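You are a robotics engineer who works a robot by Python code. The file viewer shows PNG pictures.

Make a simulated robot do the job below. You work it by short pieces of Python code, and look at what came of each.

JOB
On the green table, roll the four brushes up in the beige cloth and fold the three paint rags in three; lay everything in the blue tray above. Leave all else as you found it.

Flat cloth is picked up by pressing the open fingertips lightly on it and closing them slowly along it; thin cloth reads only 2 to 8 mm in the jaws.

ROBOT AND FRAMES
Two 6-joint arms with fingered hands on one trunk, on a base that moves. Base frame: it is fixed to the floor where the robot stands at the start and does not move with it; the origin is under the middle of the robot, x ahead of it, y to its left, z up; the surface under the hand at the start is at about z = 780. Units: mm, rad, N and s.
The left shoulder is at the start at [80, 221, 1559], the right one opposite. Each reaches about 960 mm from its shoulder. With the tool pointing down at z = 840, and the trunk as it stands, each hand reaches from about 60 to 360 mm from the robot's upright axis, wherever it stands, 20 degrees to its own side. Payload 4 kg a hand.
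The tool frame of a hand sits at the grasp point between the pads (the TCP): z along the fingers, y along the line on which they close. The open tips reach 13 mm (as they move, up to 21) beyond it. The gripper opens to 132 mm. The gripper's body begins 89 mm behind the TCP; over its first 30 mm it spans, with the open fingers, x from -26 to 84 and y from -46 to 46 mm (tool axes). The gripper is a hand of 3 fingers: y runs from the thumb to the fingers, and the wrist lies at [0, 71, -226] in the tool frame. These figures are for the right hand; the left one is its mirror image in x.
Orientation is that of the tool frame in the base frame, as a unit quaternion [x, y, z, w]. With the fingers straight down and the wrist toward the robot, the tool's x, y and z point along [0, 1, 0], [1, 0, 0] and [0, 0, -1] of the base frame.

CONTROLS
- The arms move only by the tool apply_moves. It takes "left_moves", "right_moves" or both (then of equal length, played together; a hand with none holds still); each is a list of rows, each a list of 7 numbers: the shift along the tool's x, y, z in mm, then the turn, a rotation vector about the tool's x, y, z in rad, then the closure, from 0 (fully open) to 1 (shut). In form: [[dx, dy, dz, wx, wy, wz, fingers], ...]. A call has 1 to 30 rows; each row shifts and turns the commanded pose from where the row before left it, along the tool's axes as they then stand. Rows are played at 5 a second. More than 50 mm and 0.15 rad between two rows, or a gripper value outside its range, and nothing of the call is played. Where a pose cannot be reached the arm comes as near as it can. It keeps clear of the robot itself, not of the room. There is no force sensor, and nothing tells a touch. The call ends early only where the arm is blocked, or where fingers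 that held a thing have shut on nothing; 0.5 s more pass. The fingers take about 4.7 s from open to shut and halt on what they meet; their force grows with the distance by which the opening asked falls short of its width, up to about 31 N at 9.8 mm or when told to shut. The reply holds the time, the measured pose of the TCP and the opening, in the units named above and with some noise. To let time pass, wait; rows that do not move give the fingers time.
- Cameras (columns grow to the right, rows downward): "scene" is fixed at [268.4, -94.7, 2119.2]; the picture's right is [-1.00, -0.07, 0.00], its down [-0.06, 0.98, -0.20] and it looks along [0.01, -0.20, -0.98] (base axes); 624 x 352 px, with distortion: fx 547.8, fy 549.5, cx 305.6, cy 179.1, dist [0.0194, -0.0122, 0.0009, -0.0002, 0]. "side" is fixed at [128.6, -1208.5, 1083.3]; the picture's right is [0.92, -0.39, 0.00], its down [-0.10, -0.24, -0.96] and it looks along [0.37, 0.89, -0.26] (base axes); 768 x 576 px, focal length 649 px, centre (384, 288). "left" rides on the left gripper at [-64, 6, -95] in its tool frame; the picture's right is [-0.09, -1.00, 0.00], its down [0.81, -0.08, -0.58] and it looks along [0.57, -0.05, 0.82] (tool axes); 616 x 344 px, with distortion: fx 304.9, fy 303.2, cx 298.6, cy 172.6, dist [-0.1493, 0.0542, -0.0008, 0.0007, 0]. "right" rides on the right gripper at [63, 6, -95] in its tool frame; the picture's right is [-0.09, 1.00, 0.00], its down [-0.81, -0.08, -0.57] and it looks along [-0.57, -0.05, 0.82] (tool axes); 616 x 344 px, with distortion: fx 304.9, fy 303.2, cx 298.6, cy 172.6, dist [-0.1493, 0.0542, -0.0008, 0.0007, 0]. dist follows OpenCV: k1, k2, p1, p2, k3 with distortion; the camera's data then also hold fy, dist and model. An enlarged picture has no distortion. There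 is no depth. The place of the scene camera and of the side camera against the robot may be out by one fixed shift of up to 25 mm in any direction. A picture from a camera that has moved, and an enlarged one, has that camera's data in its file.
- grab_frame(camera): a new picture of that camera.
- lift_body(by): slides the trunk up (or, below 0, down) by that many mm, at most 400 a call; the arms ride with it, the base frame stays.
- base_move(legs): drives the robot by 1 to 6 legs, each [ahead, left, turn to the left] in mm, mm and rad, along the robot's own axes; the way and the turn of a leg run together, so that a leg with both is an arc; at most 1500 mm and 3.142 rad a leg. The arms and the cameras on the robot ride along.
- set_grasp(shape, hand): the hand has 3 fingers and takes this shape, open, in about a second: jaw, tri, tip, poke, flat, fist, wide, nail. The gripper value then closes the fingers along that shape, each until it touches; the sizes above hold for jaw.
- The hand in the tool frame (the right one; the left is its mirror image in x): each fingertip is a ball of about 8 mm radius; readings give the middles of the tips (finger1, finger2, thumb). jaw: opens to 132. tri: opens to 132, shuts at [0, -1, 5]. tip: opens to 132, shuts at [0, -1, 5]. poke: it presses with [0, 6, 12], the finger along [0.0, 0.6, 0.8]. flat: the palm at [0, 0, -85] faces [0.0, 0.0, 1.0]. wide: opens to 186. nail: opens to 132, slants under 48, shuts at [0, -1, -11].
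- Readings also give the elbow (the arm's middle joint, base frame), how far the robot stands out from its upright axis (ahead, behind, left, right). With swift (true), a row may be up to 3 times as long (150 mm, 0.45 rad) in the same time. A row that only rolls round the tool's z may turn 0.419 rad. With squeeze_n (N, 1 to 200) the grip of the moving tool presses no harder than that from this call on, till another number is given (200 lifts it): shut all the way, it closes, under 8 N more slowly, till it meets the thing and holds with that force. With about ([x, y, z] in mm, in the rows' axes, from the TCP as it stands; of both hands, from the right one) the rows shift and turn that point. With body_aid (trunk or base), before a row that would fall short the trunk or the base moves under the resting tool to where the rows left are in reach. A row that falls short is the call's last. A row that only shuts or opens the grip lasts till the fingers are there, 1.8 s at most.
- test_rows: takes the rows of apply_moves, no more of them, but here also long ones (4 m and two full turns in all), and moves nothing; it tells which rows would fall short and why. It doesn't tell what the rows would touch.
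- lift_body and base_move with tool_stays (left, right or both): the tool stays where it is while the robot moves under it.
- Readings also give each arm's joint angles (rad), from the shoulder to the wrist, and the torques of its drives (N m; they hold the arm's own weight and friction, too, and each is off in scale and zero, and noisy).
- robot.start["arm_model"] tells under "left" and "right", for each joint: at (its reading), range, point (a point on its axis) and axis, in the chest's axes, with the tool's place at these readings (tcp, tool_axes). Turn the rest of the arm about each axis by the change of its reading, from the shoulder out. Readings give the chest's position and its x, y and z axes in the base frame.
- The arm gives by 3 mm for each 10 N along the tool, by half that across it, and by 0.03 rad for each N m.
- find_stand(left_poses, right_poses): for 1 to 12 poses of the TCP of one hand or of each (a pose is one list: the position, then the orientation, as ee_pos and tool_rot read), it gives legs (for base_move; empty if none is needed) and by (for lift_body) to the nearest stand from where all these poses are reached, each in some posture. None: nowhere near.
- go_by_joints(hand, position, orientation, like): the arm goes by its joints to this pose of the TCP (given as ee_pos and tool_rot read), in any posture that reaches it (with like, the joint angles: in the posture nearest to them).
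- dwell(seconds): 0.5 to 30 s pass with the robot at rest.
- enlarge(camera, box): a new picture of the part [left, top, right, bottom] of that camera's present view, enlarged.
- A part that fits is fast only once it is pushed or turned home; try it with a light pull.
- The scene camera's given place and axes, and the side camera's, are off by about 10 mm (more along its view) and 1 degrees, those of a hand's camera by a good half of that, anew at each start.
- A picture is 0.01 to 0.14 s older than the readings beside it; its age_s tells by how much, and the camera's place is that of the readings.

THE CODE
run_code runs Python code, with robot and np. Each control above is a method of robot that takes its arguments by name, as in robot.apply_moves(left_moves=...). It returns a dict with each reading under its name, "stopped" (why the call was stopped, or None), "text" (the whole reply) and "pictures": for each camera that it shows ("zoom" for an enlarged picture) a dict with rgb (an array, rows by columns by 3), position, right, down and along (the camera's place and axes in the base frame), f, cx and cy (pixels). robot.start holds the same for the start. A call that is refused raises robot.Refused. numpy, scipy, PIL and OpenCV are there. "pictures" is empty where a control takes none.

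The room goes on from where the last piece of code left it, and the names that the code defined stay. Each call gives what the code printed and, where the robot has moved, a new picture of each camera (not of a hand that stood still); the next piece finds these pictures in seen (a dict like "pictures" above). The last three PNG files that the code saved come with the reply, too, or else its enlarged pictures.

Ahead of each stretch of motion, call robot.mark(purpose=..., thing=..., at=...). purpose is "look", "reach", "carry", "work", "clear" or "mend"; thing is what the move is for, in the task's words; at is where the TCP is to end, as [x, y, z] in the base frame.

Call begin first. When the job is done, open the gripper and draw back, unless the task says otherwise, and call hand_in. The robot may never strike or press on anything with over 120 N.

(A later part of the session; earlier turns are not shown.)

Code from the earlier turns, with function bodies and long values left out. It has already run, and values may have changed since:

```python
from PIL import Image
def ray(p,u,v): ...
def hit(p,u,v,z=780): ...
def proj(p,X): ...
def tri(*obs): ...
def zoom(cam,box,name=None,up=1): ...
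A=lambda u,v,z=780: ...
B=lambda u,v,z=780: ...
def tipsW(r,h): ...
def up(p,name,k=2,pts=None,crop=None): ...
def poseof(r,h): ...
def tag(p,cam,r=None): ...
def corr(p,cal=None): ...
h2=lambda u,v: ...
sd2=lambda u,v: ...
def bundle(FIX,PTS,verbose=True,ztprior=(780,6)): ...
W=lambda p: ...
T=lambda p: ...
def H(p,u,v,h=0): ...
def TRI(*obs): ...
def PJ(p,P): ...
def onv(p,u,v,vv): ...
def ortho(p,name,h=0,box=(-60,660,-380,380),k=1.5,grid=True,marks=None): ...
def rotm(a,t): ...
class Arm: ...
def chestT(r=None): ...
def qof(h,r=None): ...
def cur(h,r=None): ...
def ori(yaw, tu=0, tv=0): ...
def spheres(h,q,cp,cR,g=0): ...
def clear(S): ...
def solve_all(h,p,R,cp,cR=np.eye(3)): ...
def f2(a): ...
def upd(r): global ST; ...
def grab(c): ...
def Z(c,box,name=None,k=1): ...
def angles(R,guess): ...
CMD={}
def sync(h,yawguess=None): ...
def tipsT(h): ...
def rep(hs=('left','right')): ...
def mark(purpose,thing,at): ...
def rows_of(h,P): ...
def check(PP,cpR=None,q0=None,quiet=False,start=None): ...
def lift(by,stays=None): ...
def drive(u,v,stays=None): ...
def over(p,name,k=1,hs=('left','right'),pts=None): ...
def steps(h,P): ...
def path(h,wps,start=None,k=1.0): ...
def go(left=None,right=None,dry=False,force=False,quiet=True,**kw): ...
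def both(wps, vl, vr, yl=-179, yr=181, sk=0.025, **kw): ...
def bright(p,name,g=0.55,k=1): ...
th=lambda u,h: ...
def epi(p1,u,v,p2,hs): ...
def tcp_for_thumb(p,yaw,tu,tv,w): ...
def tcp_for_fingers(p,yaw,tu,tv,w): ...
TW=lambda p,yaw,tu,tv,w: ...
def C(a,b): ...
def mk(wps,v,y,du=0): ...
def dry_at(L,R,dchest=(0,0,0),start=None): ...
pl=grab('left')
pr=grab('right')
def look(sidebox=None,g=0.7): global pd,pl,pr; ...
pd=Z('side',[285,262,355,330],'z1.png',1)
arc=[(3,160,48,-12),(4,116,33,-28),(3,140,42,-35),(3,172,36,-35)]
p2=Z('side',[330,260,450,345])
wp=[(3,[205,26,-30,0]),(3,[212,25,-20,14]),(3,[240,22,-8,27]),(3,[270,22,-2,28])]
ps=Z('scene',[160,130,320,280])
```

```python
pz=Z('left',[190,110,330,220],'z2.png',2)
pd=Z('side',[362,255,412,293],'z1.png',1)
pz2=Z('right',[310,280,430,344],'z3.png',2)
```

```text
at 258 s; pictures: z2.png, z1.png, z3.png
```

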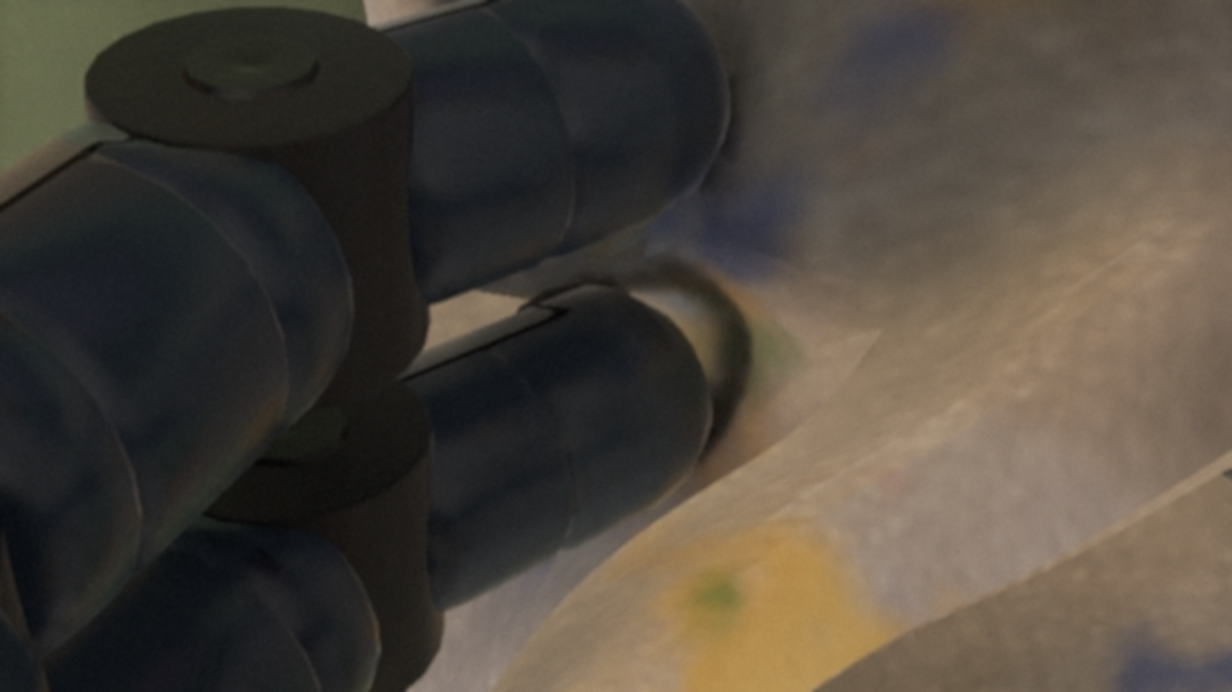

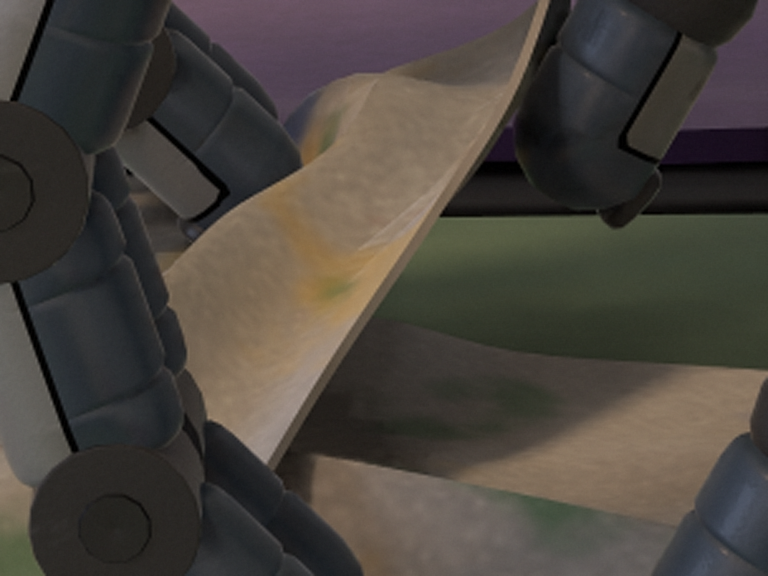

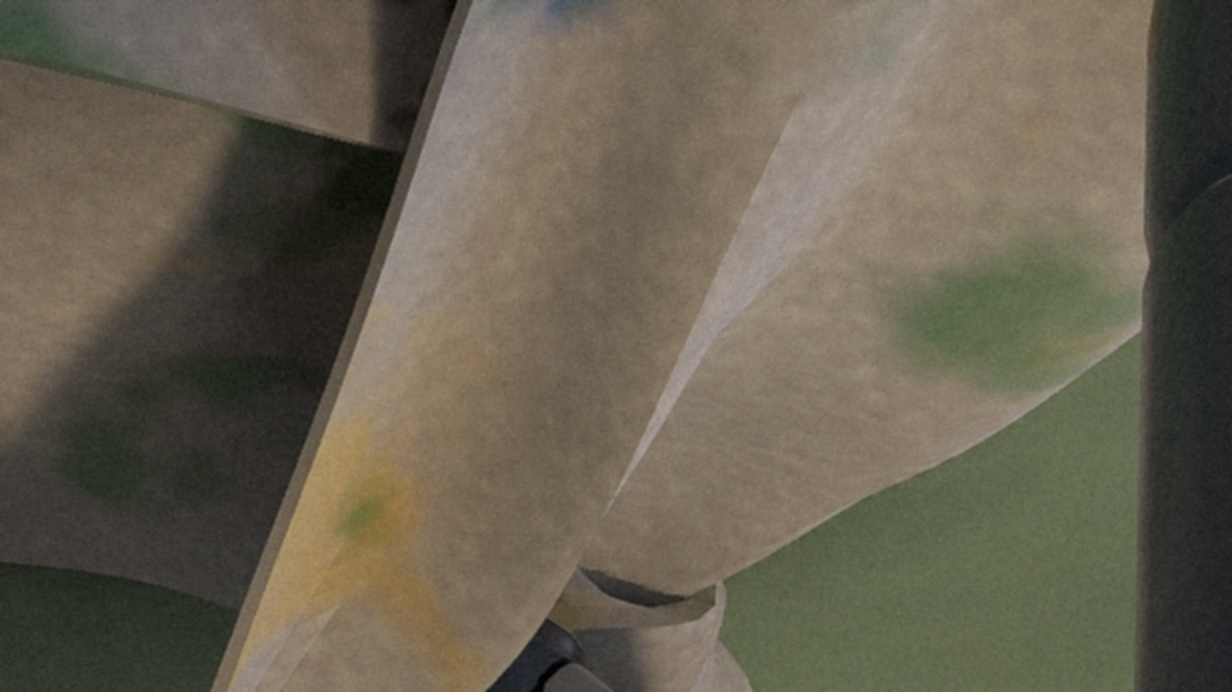

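```python
ps=Z('scene',[150,130,310,280])
ortho(ps,'z1.png',h=3,box=(130,420,-80,300),k=2.6)
print('R fold corner',H(pr,*h2(1230,243),8),'R flap corner',H(pr,*h2(973,133),3),'far edge',[H(pr,*h2(*x),1) for x in [(625,0),(560,195),(442,480),(443,656)]])
print('L far corner',H(pl,*h2(962,346),1),'L fold',H(pl,*h2(420,122),15))
ortho(pr,'z2.png',h=3,box=(130,420,-80,300),k=2.6)
```

```text
R fold corner [155.7  32.4   8. ] R flap corner [226.6  -1.7   3. ] far edge [array([302.2, -37.1,   1. ]), array([322.2,   2.6,   1. ]), array([377.8,  93.2,   1. ]), array([414. , 209.6,   1. ])]
L far corner [413.9 209.    1. ] L fold [267.6 246.   15. ]
at 258 s; pictures: z1.png, z2.png
```

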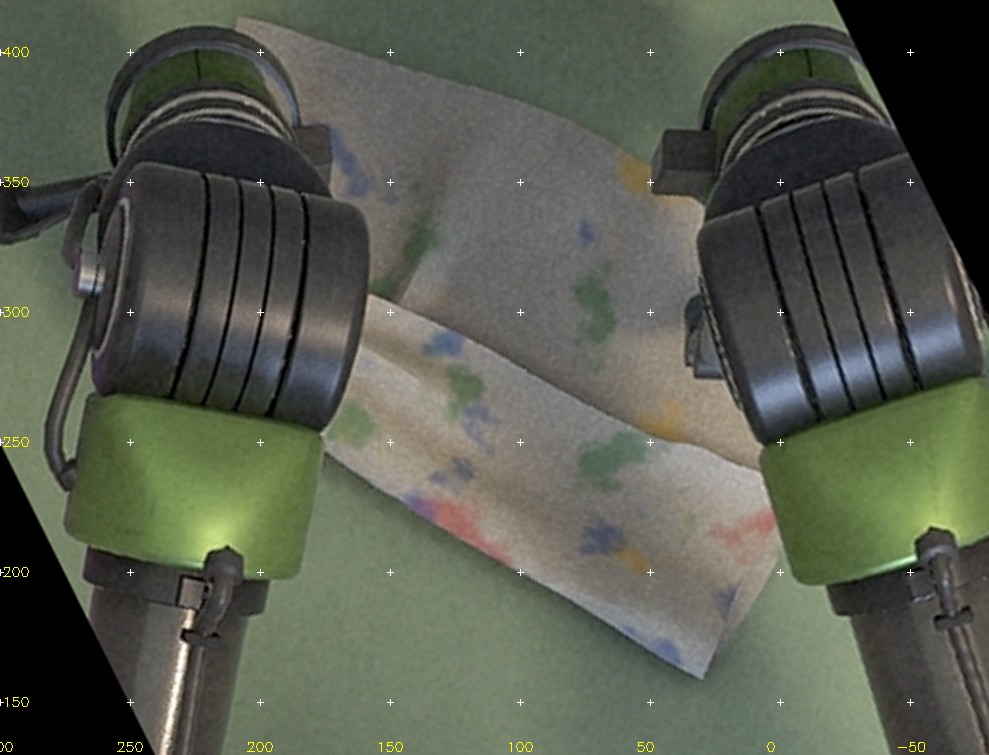

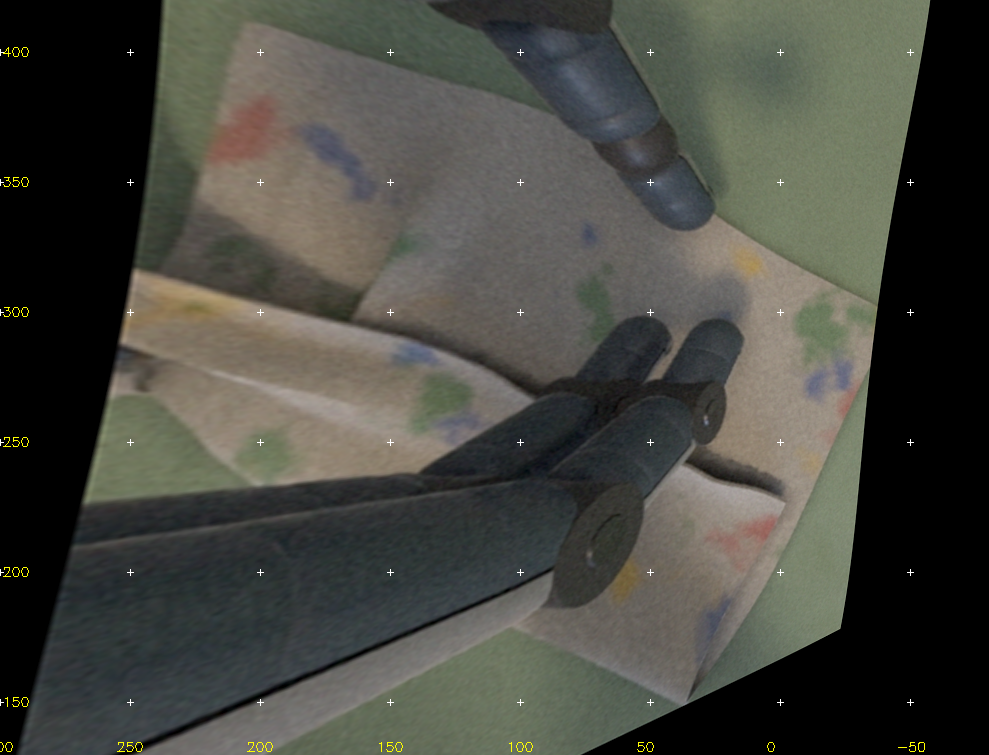

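```python
mark('mend','white paint rag caught on a finger',[318,221,44])
go(left=[(8,[318,221,44,-174,0,0,70])])
rep(['left'])
look([290,245,440,340])
```

```text
left at [317.9 221.4  43.4] [-174.1    0.1    0.1] cmd [ 318.  221.   44. -174.    0.    0.   70.] w 69.6 tips [273.6 229.3  38.4] [275.8 205.6  37.6] [361.1 226.1  39.2]
t 259.5 chest [-292.4   82.3  570.3]
at 260 s; pictures: scene, left, side, z1.png, z2.png, z3.png
```

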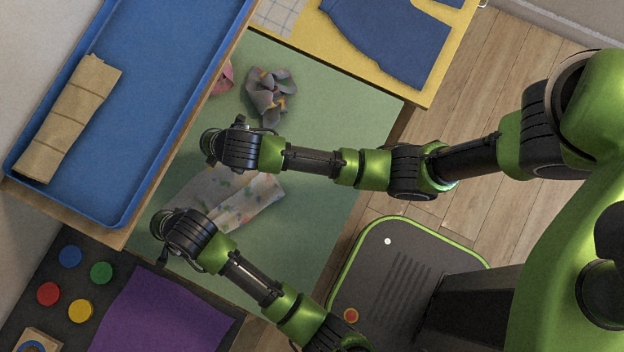

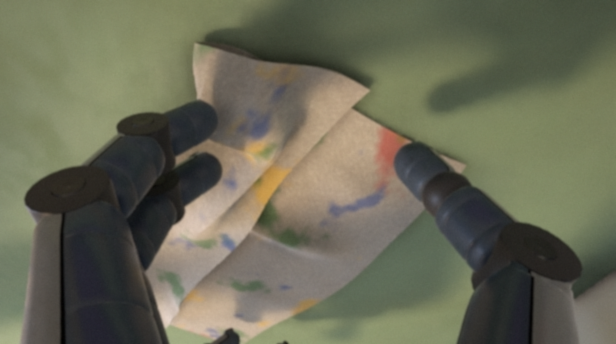

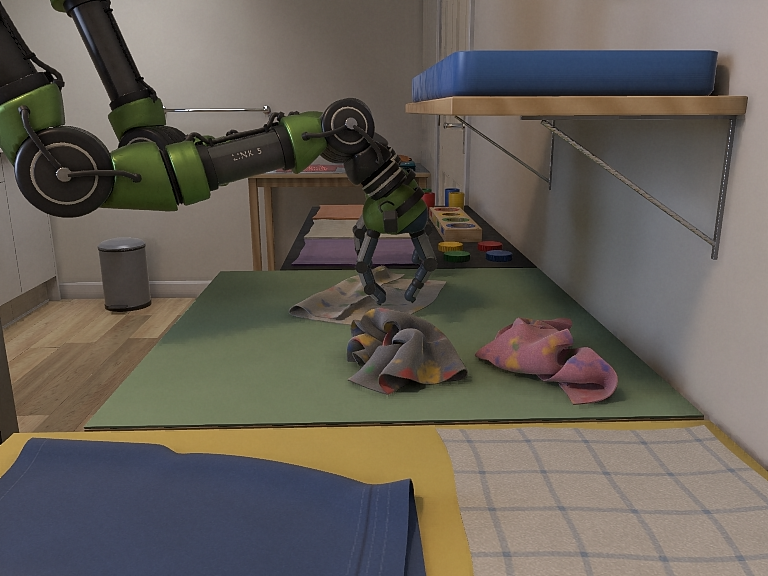

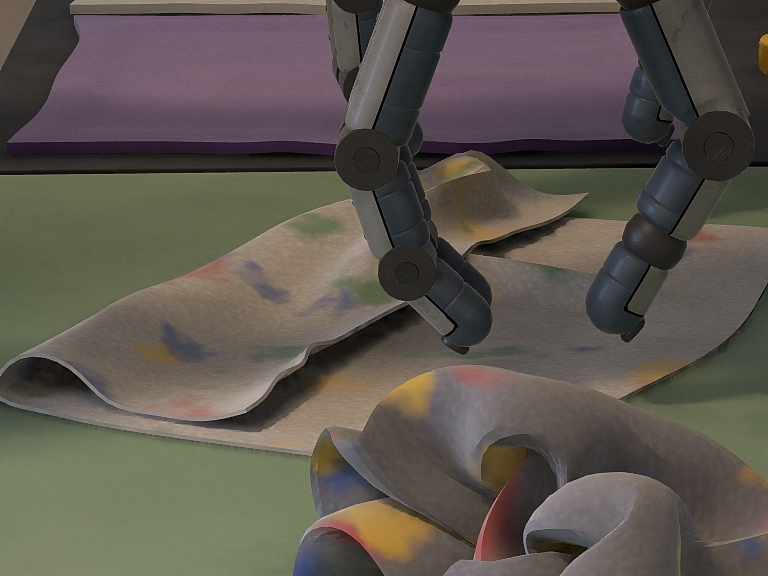

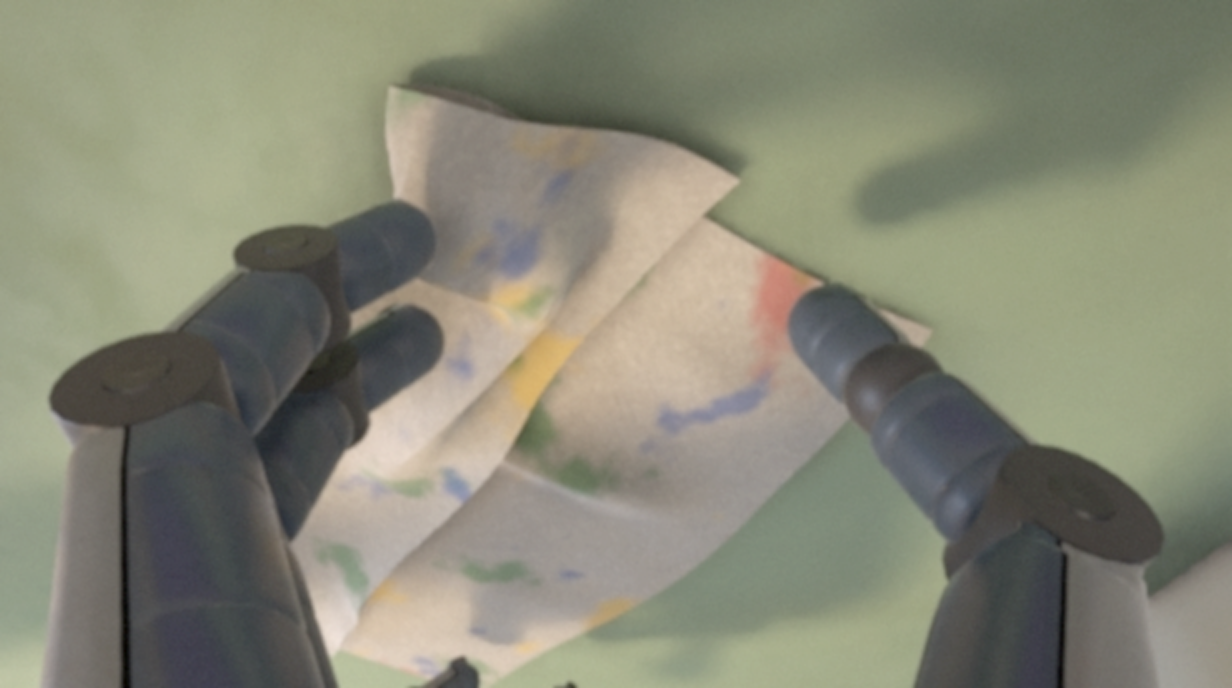

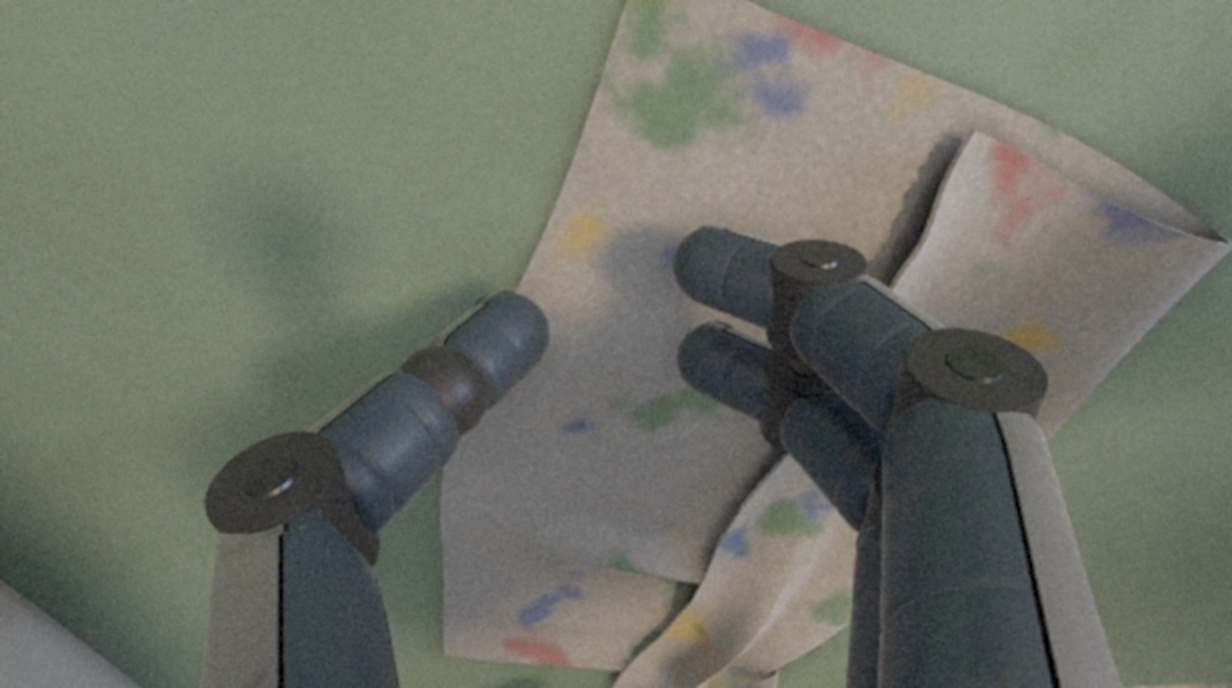

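```python
print('fold L',H(pl,*h2(389,88),12),'flap corner',H(pl,*h2(740,180),8),'tent',TRI((pl,*h2(520,305)),(pd,470,153)))
mark('mend','white paint rag, lying askew',[244,117,15])
go(left=[(5,[328,202,44,-182,0,0,70]),(4,[328,200,14.5,-182,0,0,70])],
   right=[(5,[256,29,44,160,0,0,56]),(4,[250,30,14.5,157,0,0,70])],quiet=False)
go(left=[(4,[287,213,14.5,-171,0,0,70]),(4,[244,218,14.5,-160,0,0,70])],
   right=[(4,[247,24,14.5,168,0,0,70]),(4,[243,17.5,14.5,179,0,0,70])],quiet=False)
rep()
mark('reach','white paint rag, far edge',[308,117,38])
go(left=[(3,[250,218,42,-163,0,0,60]),(6,[308,221,38,-175,0,0,27])],right=[(3,[249,18,42,179,0,0,60]),(6,[308,18,38,179,0,0,27])])
rep()
look([260,255,440,345])
```

```text
fold L [264.4 249.5  12. ] flap corner [342.4 242.1   8. ] tent (array([299.3, 212.9,  29.5]), array([1.2, 1.2]))
left n 9 step 10 0.041 unreach [] margin [1.67 1.40 0.98 2.66 0.84 0.04] |q5|min 1.06 dq 0.04 clear 42 flange/shelf @4 qend [-0.19 0.27 1.47 -0.13 -1.06 -2.94]
right n 9 step 16 0.088 unreach [] margin [1.40 1.34 0.92 2.34 0.66 0.30] |q5|min 1.16 dq 0.10 clear 52 knuckle/table @8 qend [-0.47 0.19 1.59 -0.52 -1.31 -2.27]
arms 47 wrist/wrist @8
left n 8 step 14 0.063 unreach [] margin [1.61 1.22 0.84 2.45 0.78 0.08] |q5|min 1.06 dq 0.07 clear 53 knuckle/table @7 qend [-0.25 0.07 1.73 -0.41 -1.23 -2.50]
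right n 8 step 3 0.063 unreach [] margin [1.40 1.27 0.89 2.35 0.71 0.29] |q5|min 1.15 dq 0.08 clear 53 knuckle/table @7 qend [-0.40 0.12 1.67 -0.28 -1.15 -2.71]
arms 47 wrist/wrist @1
left at [245.7 217.8  18.3] [-160.1   -0.3   -0.1] cmd [ 244.   218.    14.5 -160.     0.     0.    70. ] w 70.8 tips [199.5 214.5  13.4] [208.6 192.3  12.8] [286.5 232.7  13.8]
right at [245.   17.9  16.2] [178.8  -0.1  -0.2] cmd [243.   17.5  14.5 179.    0.    0.   70. ] w 69.8 tips [202.    6.7  10.8] [202.2  30.5  10.6] [288.7  16.7  11.9]
t 264.3 chest [-294.4   82.4  570.4]
left at [307.6 221.3  38.2] [-175.    -0.1    0.2] cmd [ 308.  221.   38. -175.    0.    0.   27.] w 27.2 tips [285.6 231.4  33.8] [287.3 208.1  33.8] [329.5 223.   33.3]
right at [309.8  17.7  37. ] [179.1   0.2  -0.1] cmd [308.  18.  38. 179.   0.   0.  27.] w 27.4 tips [288.7   5.5  32. ] [289.5  29.6  32.7] [330.7  17.   33.4]
t 266.8 chest [-292.6   82.3  570.3]
at 267 s; pictures: scene, right, left, side, z1.png, z2.png, z3.png
```

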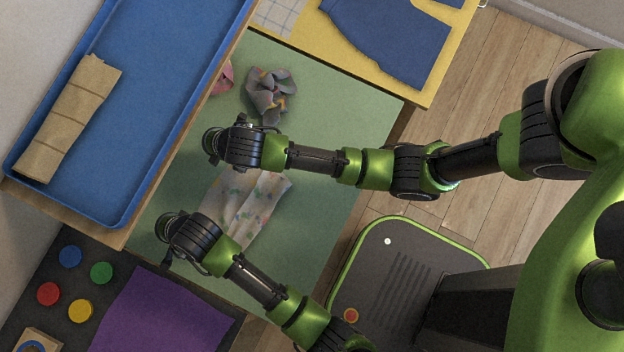

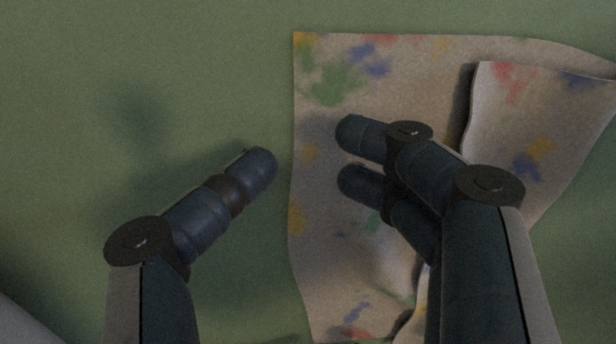

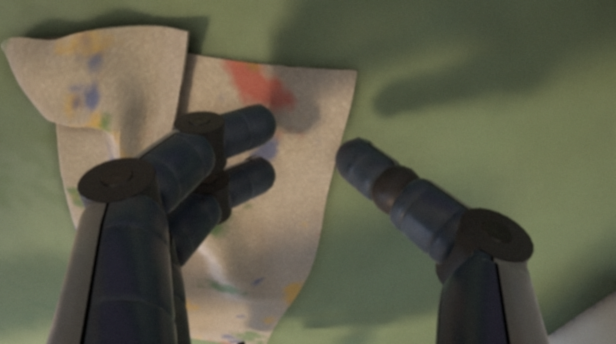

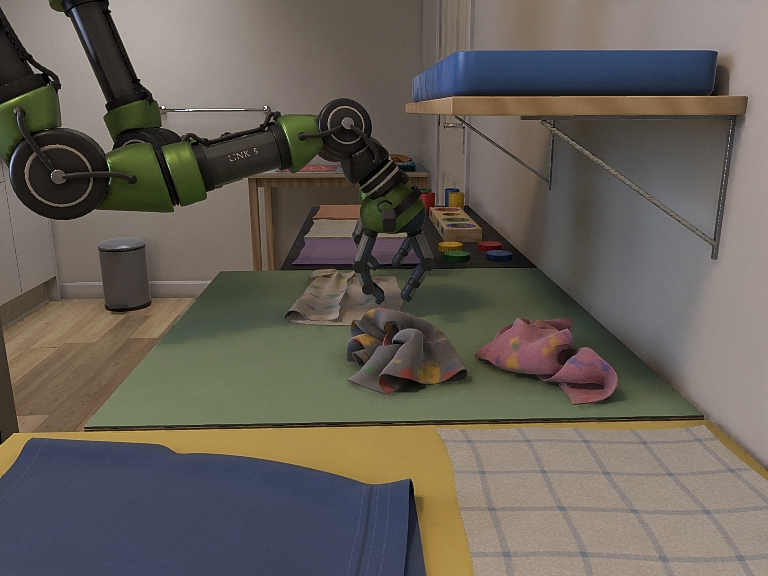

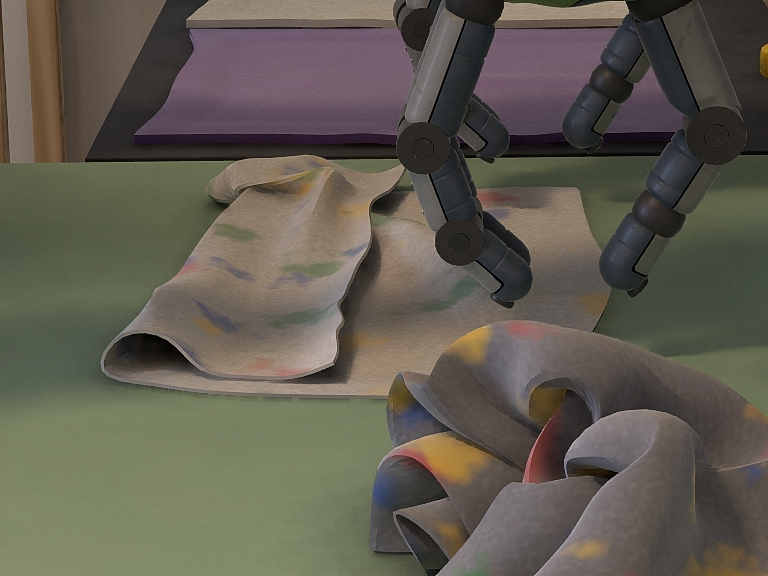

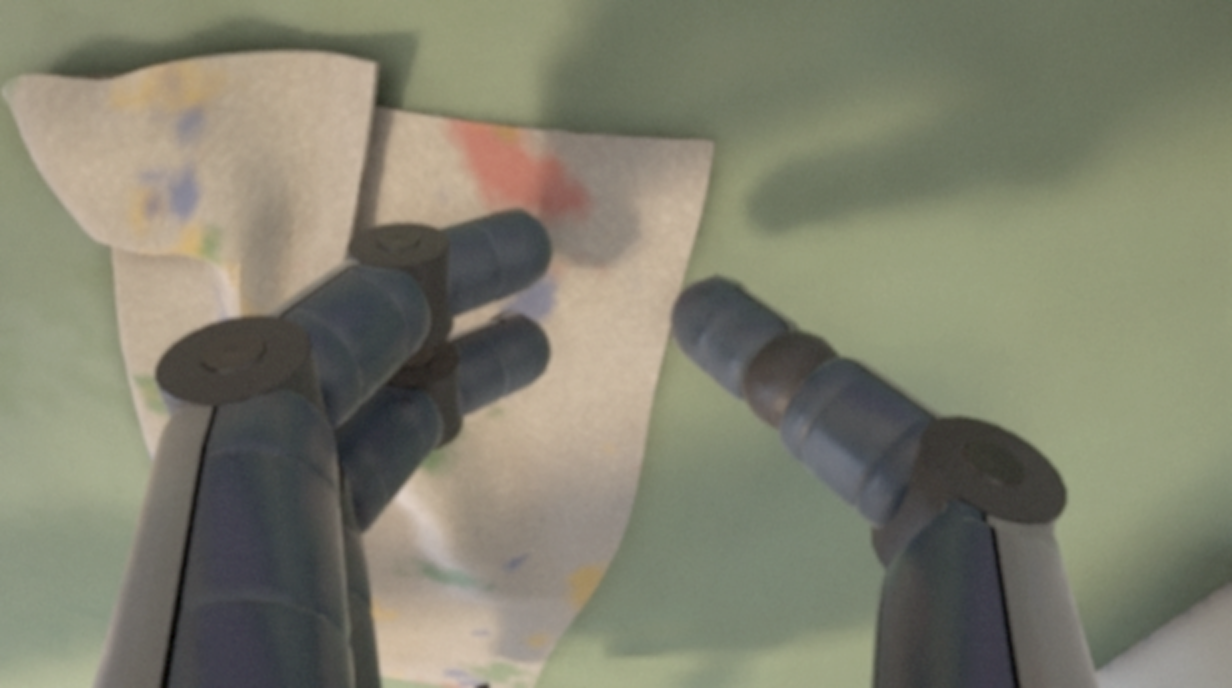

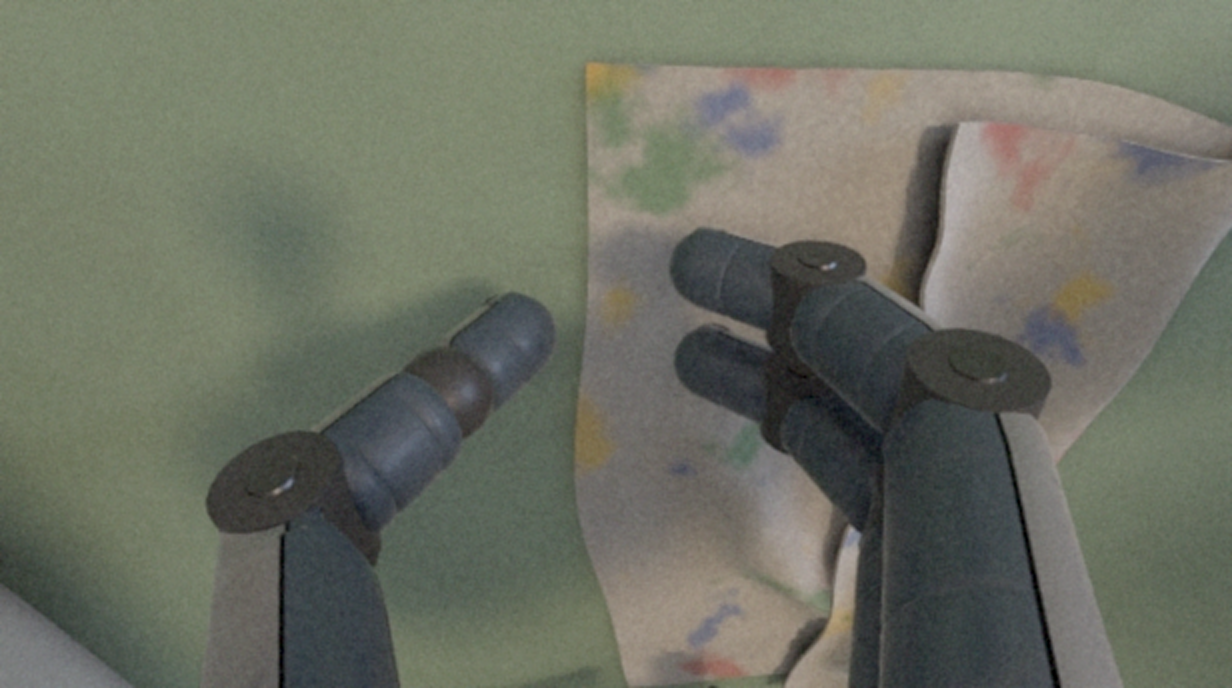

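```python
ps=Z('scene',[165,130,325,280])
ortho(ps,'z1.png',h=5,box=(120,380,-60,300),k=2.8)
print('far R',[H(pr,*h2(*x),1) for x in [(586,62),(588,200),(586,300),(577,420),(585,540)]])
print('far L',[H(pl,*h2(*x),1) for x in [(714,141),(700,220),(680,300),(650,420)]])
print('flap R',H(pr,*h2(958,122),3),H(pr,*h2(925,280),5),'fold R',onv(pd,102,365,-8),'L fold corner',TRI((pl,*h2(5,92)),(pd,207,190)),'flap corner',TRI((pl,*h2(378,62)),(pd,403,167)),'fold',H(pl,*h2(112,255),6),H(pl,*h2(135,400),6))
ortho(pl,'z2.png',h=8,box=(120,380,-60,300),k=2.8)
```

```text
far R [array([309.6, -30.2,   1. ]), array([313.1,   1.1,   1. ]), array([317.1,  28.6,   1. ]), array([325.2,  70.2,   1. ]), array([330.5, 128.8,   1. ])]
far L [array([324.5, 248.9,   1. ]), array([326.3, 229.8,   1. ]), array([327. , 207.3,   1. ]), array([328.5, 165.3,   1. ])]
flap R [227.1 -10.2   3. ] [229.1  29.9   5. ] fold R [155.9  -8.    8.8] L fold corner (array([170.4, 238. ,   6. ]), array([1.2, 1.2])) flap corner (array([252.7, 255.9,   9.5]), array([0.2, 0.2])) fold [181.1 199.8   6. ] [173.2 149.    6. ]
at 267 s; pictures: z1.png, z2.png
```

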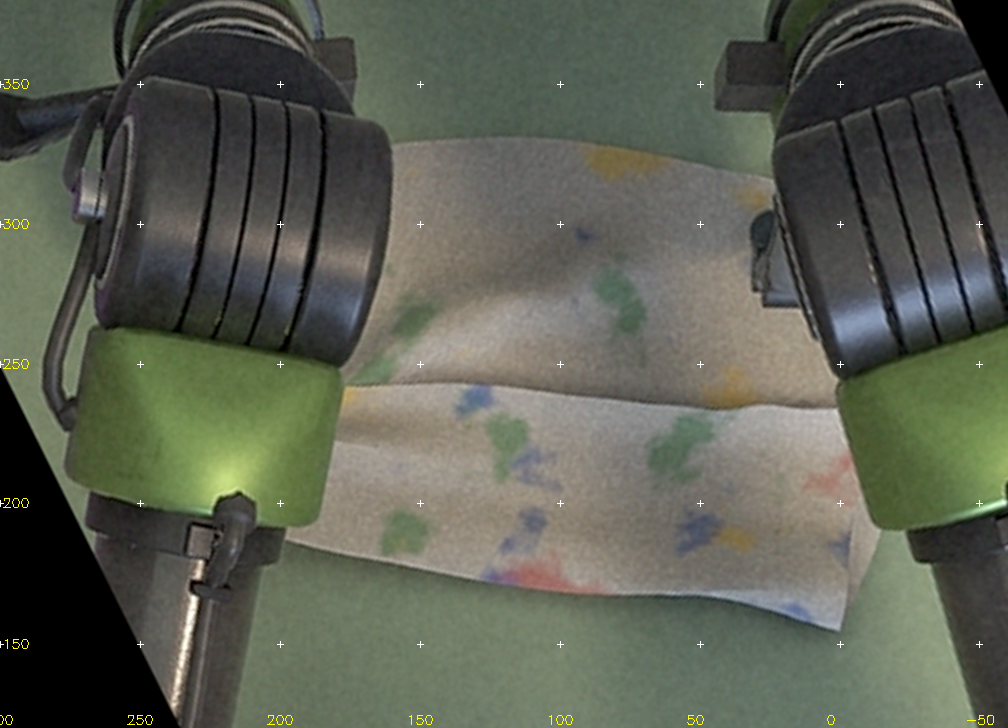

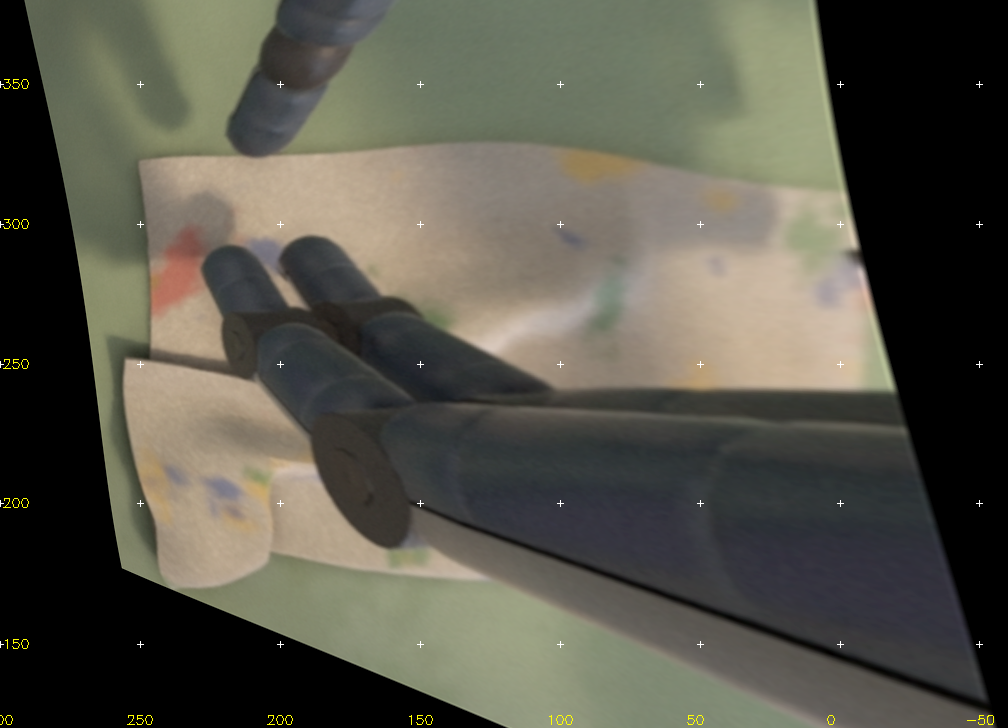

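```python
mark('reach','white paint rag, far edge',[310,111,13])
go(left=[(4,[317,213,13,-178,0,0,24]),(9,[None]*6+[0]),(2,[None])],
   right=[(4,[302.5,10,13,175,0,0,24]),(9,[None]*6+[0]),(2,[None])],squeeze_n=200)
rep()
look([260,255,440,345])
```

```text
STOPPED: stopped in row 15 (right hand): the held thing left the tool; the commanded pose is now the measured one
left at [317.7 212.9  15. ] [-178.     0.2    0.3] cmd [ 317.7  212.9   15.  -178.     0.2    0.3    0. ] w 7.6 tips [311.8 225.2  13.1] [311.8 200.4  12.6] [321.3 212.7  16.1]
right at [304.4   9.5  12.5] [175.2  -0.1  -0.1] cmd [304.4   9.5  12.5 175.2  -0.1  -0.1   0. ] w 0.0 tips [309.2  -3.8  11.8] [312.   19.8  11.1] [297.9  10.2  14.5]
t 272.0 chest [-292.7   82.2  570.3]
Traceback (most recent call last):
  File "code119", line 2, in <module>
    go(left=[(4,[317,213,13,-178,0,0,24]),(9,[None]*6+[0]),(2,[None])],
    ~~^^^^^^^^^^^^^^^^^^^^^^^^^^^^^^^^^^^^^^^^^^^^^^^^^^^^^^^^^^^^^^^^^
  File "code30", line 30, in go
    rep();raise Exception('stopped')
          ^^^^^^^^^^^^^^^^^^^^^^^^^^
Exception: stopped
at 272 s; pictures: scene, right, left, side
```

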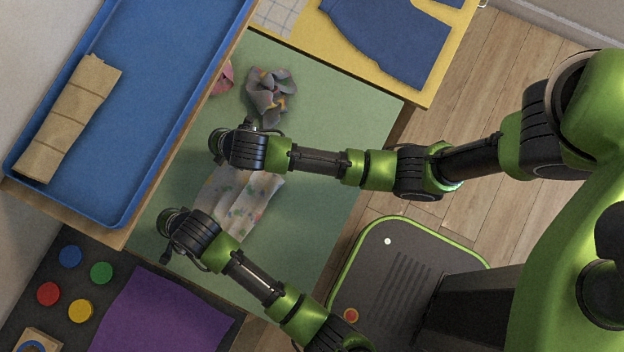

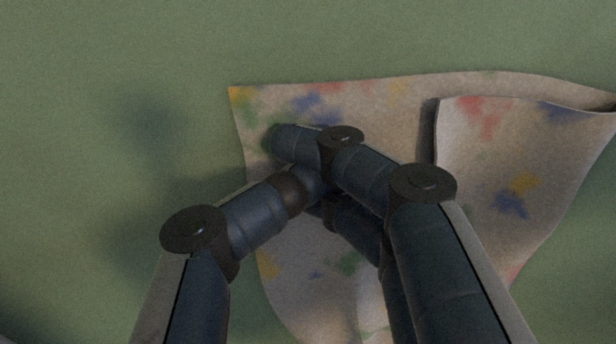

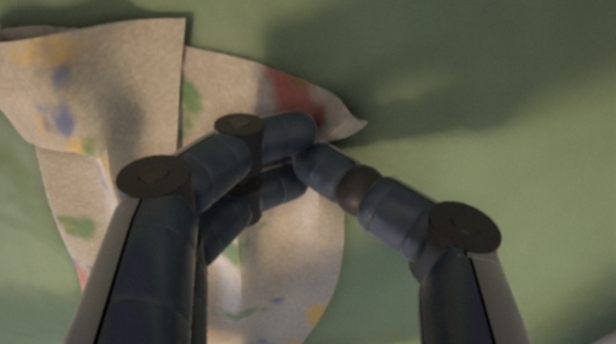

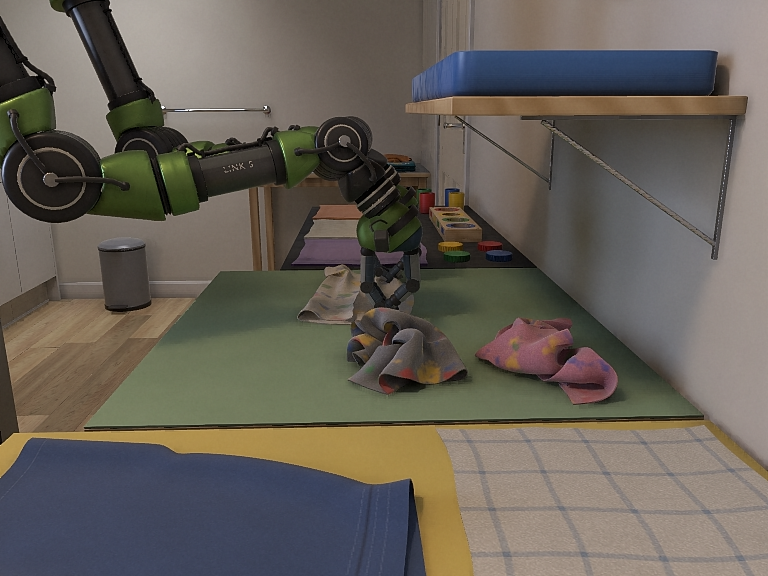

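```python
look([330,265,440,335])
pz=Z('left',[230,60,410,230],'z2.png',2)
print('far R',[H(pr,*h2(*x),1) for x in [(456,174),(480,260),(494,360),(515,520)]])
```

```text
far R [array([328.2, -26.7,   1. ]), array([328.9,  -7.9,   1. ]), array([333.2,  17.5,   1. ]), array([343.7,  74.2,   1. ])]
at 276 s; pictures: z1.png, z3.png, z2.png
```

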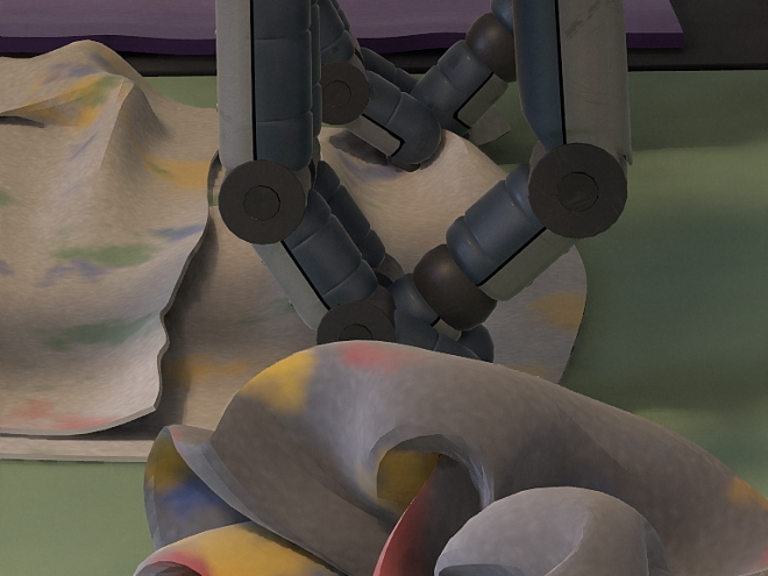

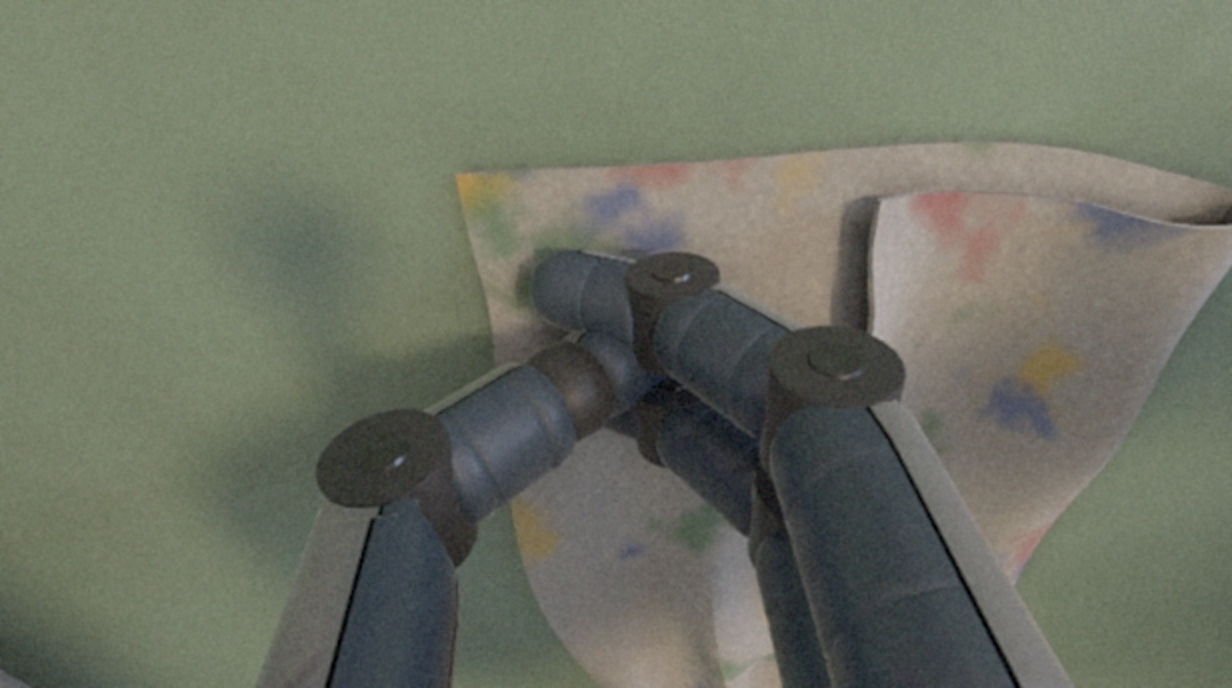

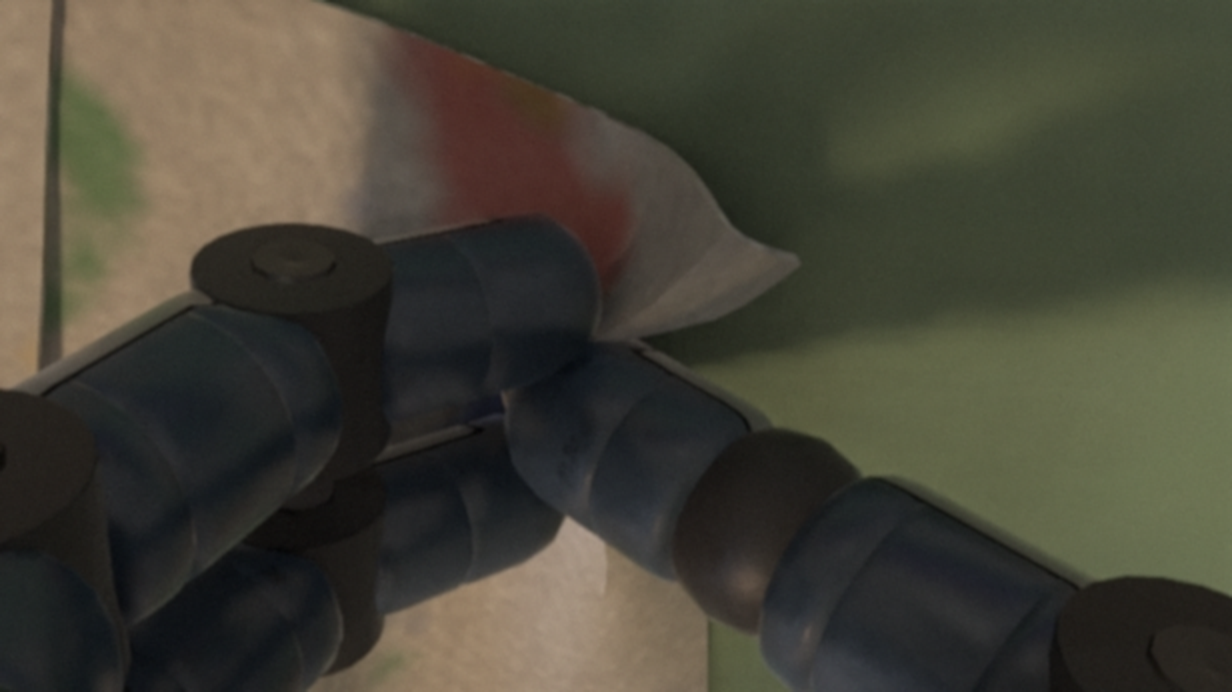

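```python
mark('mend','white paint rag, far edge',[321,10,11])
CMD['left'][6]=0
go(right=[(2,[305,10,22,175,0,0,6]),(4,[319.5,10,22,173,-1,0,24]),(3,[319.5,10,12.3,173,-1,0,24]),(7,[319.5,10,10,173,-1,0,3]),(3,[319.5,10,10,173,-1,0,0]),(1,[None])])
rep()
look([330,265,440,335])
```

```text
left at [317.2 212.9  15.3] [-178.     0.2    0.3] cmd [ 317.7  212.9   15.  -178.     0.2    0.3    0. ] w 7.6 tips [311.4 225.2  13.4] [311.4 200.4  12.9] [320.8 212.7  16.4]
right at [319.1   9.8  12. ] [173.   -0.9   0.1] cmd [319.5  10.   10.  173.   -1.    0.    0. ] w 10.6 tips [313.5  -1.8  10.1] [314.6  22.8   9.8] [326.7   9.   11.4]
t 280.6 chest [-293.3   82.3  570.3]
at 281 s; pictures: scene, right, side, z1.png, z2.png, z3.png
```

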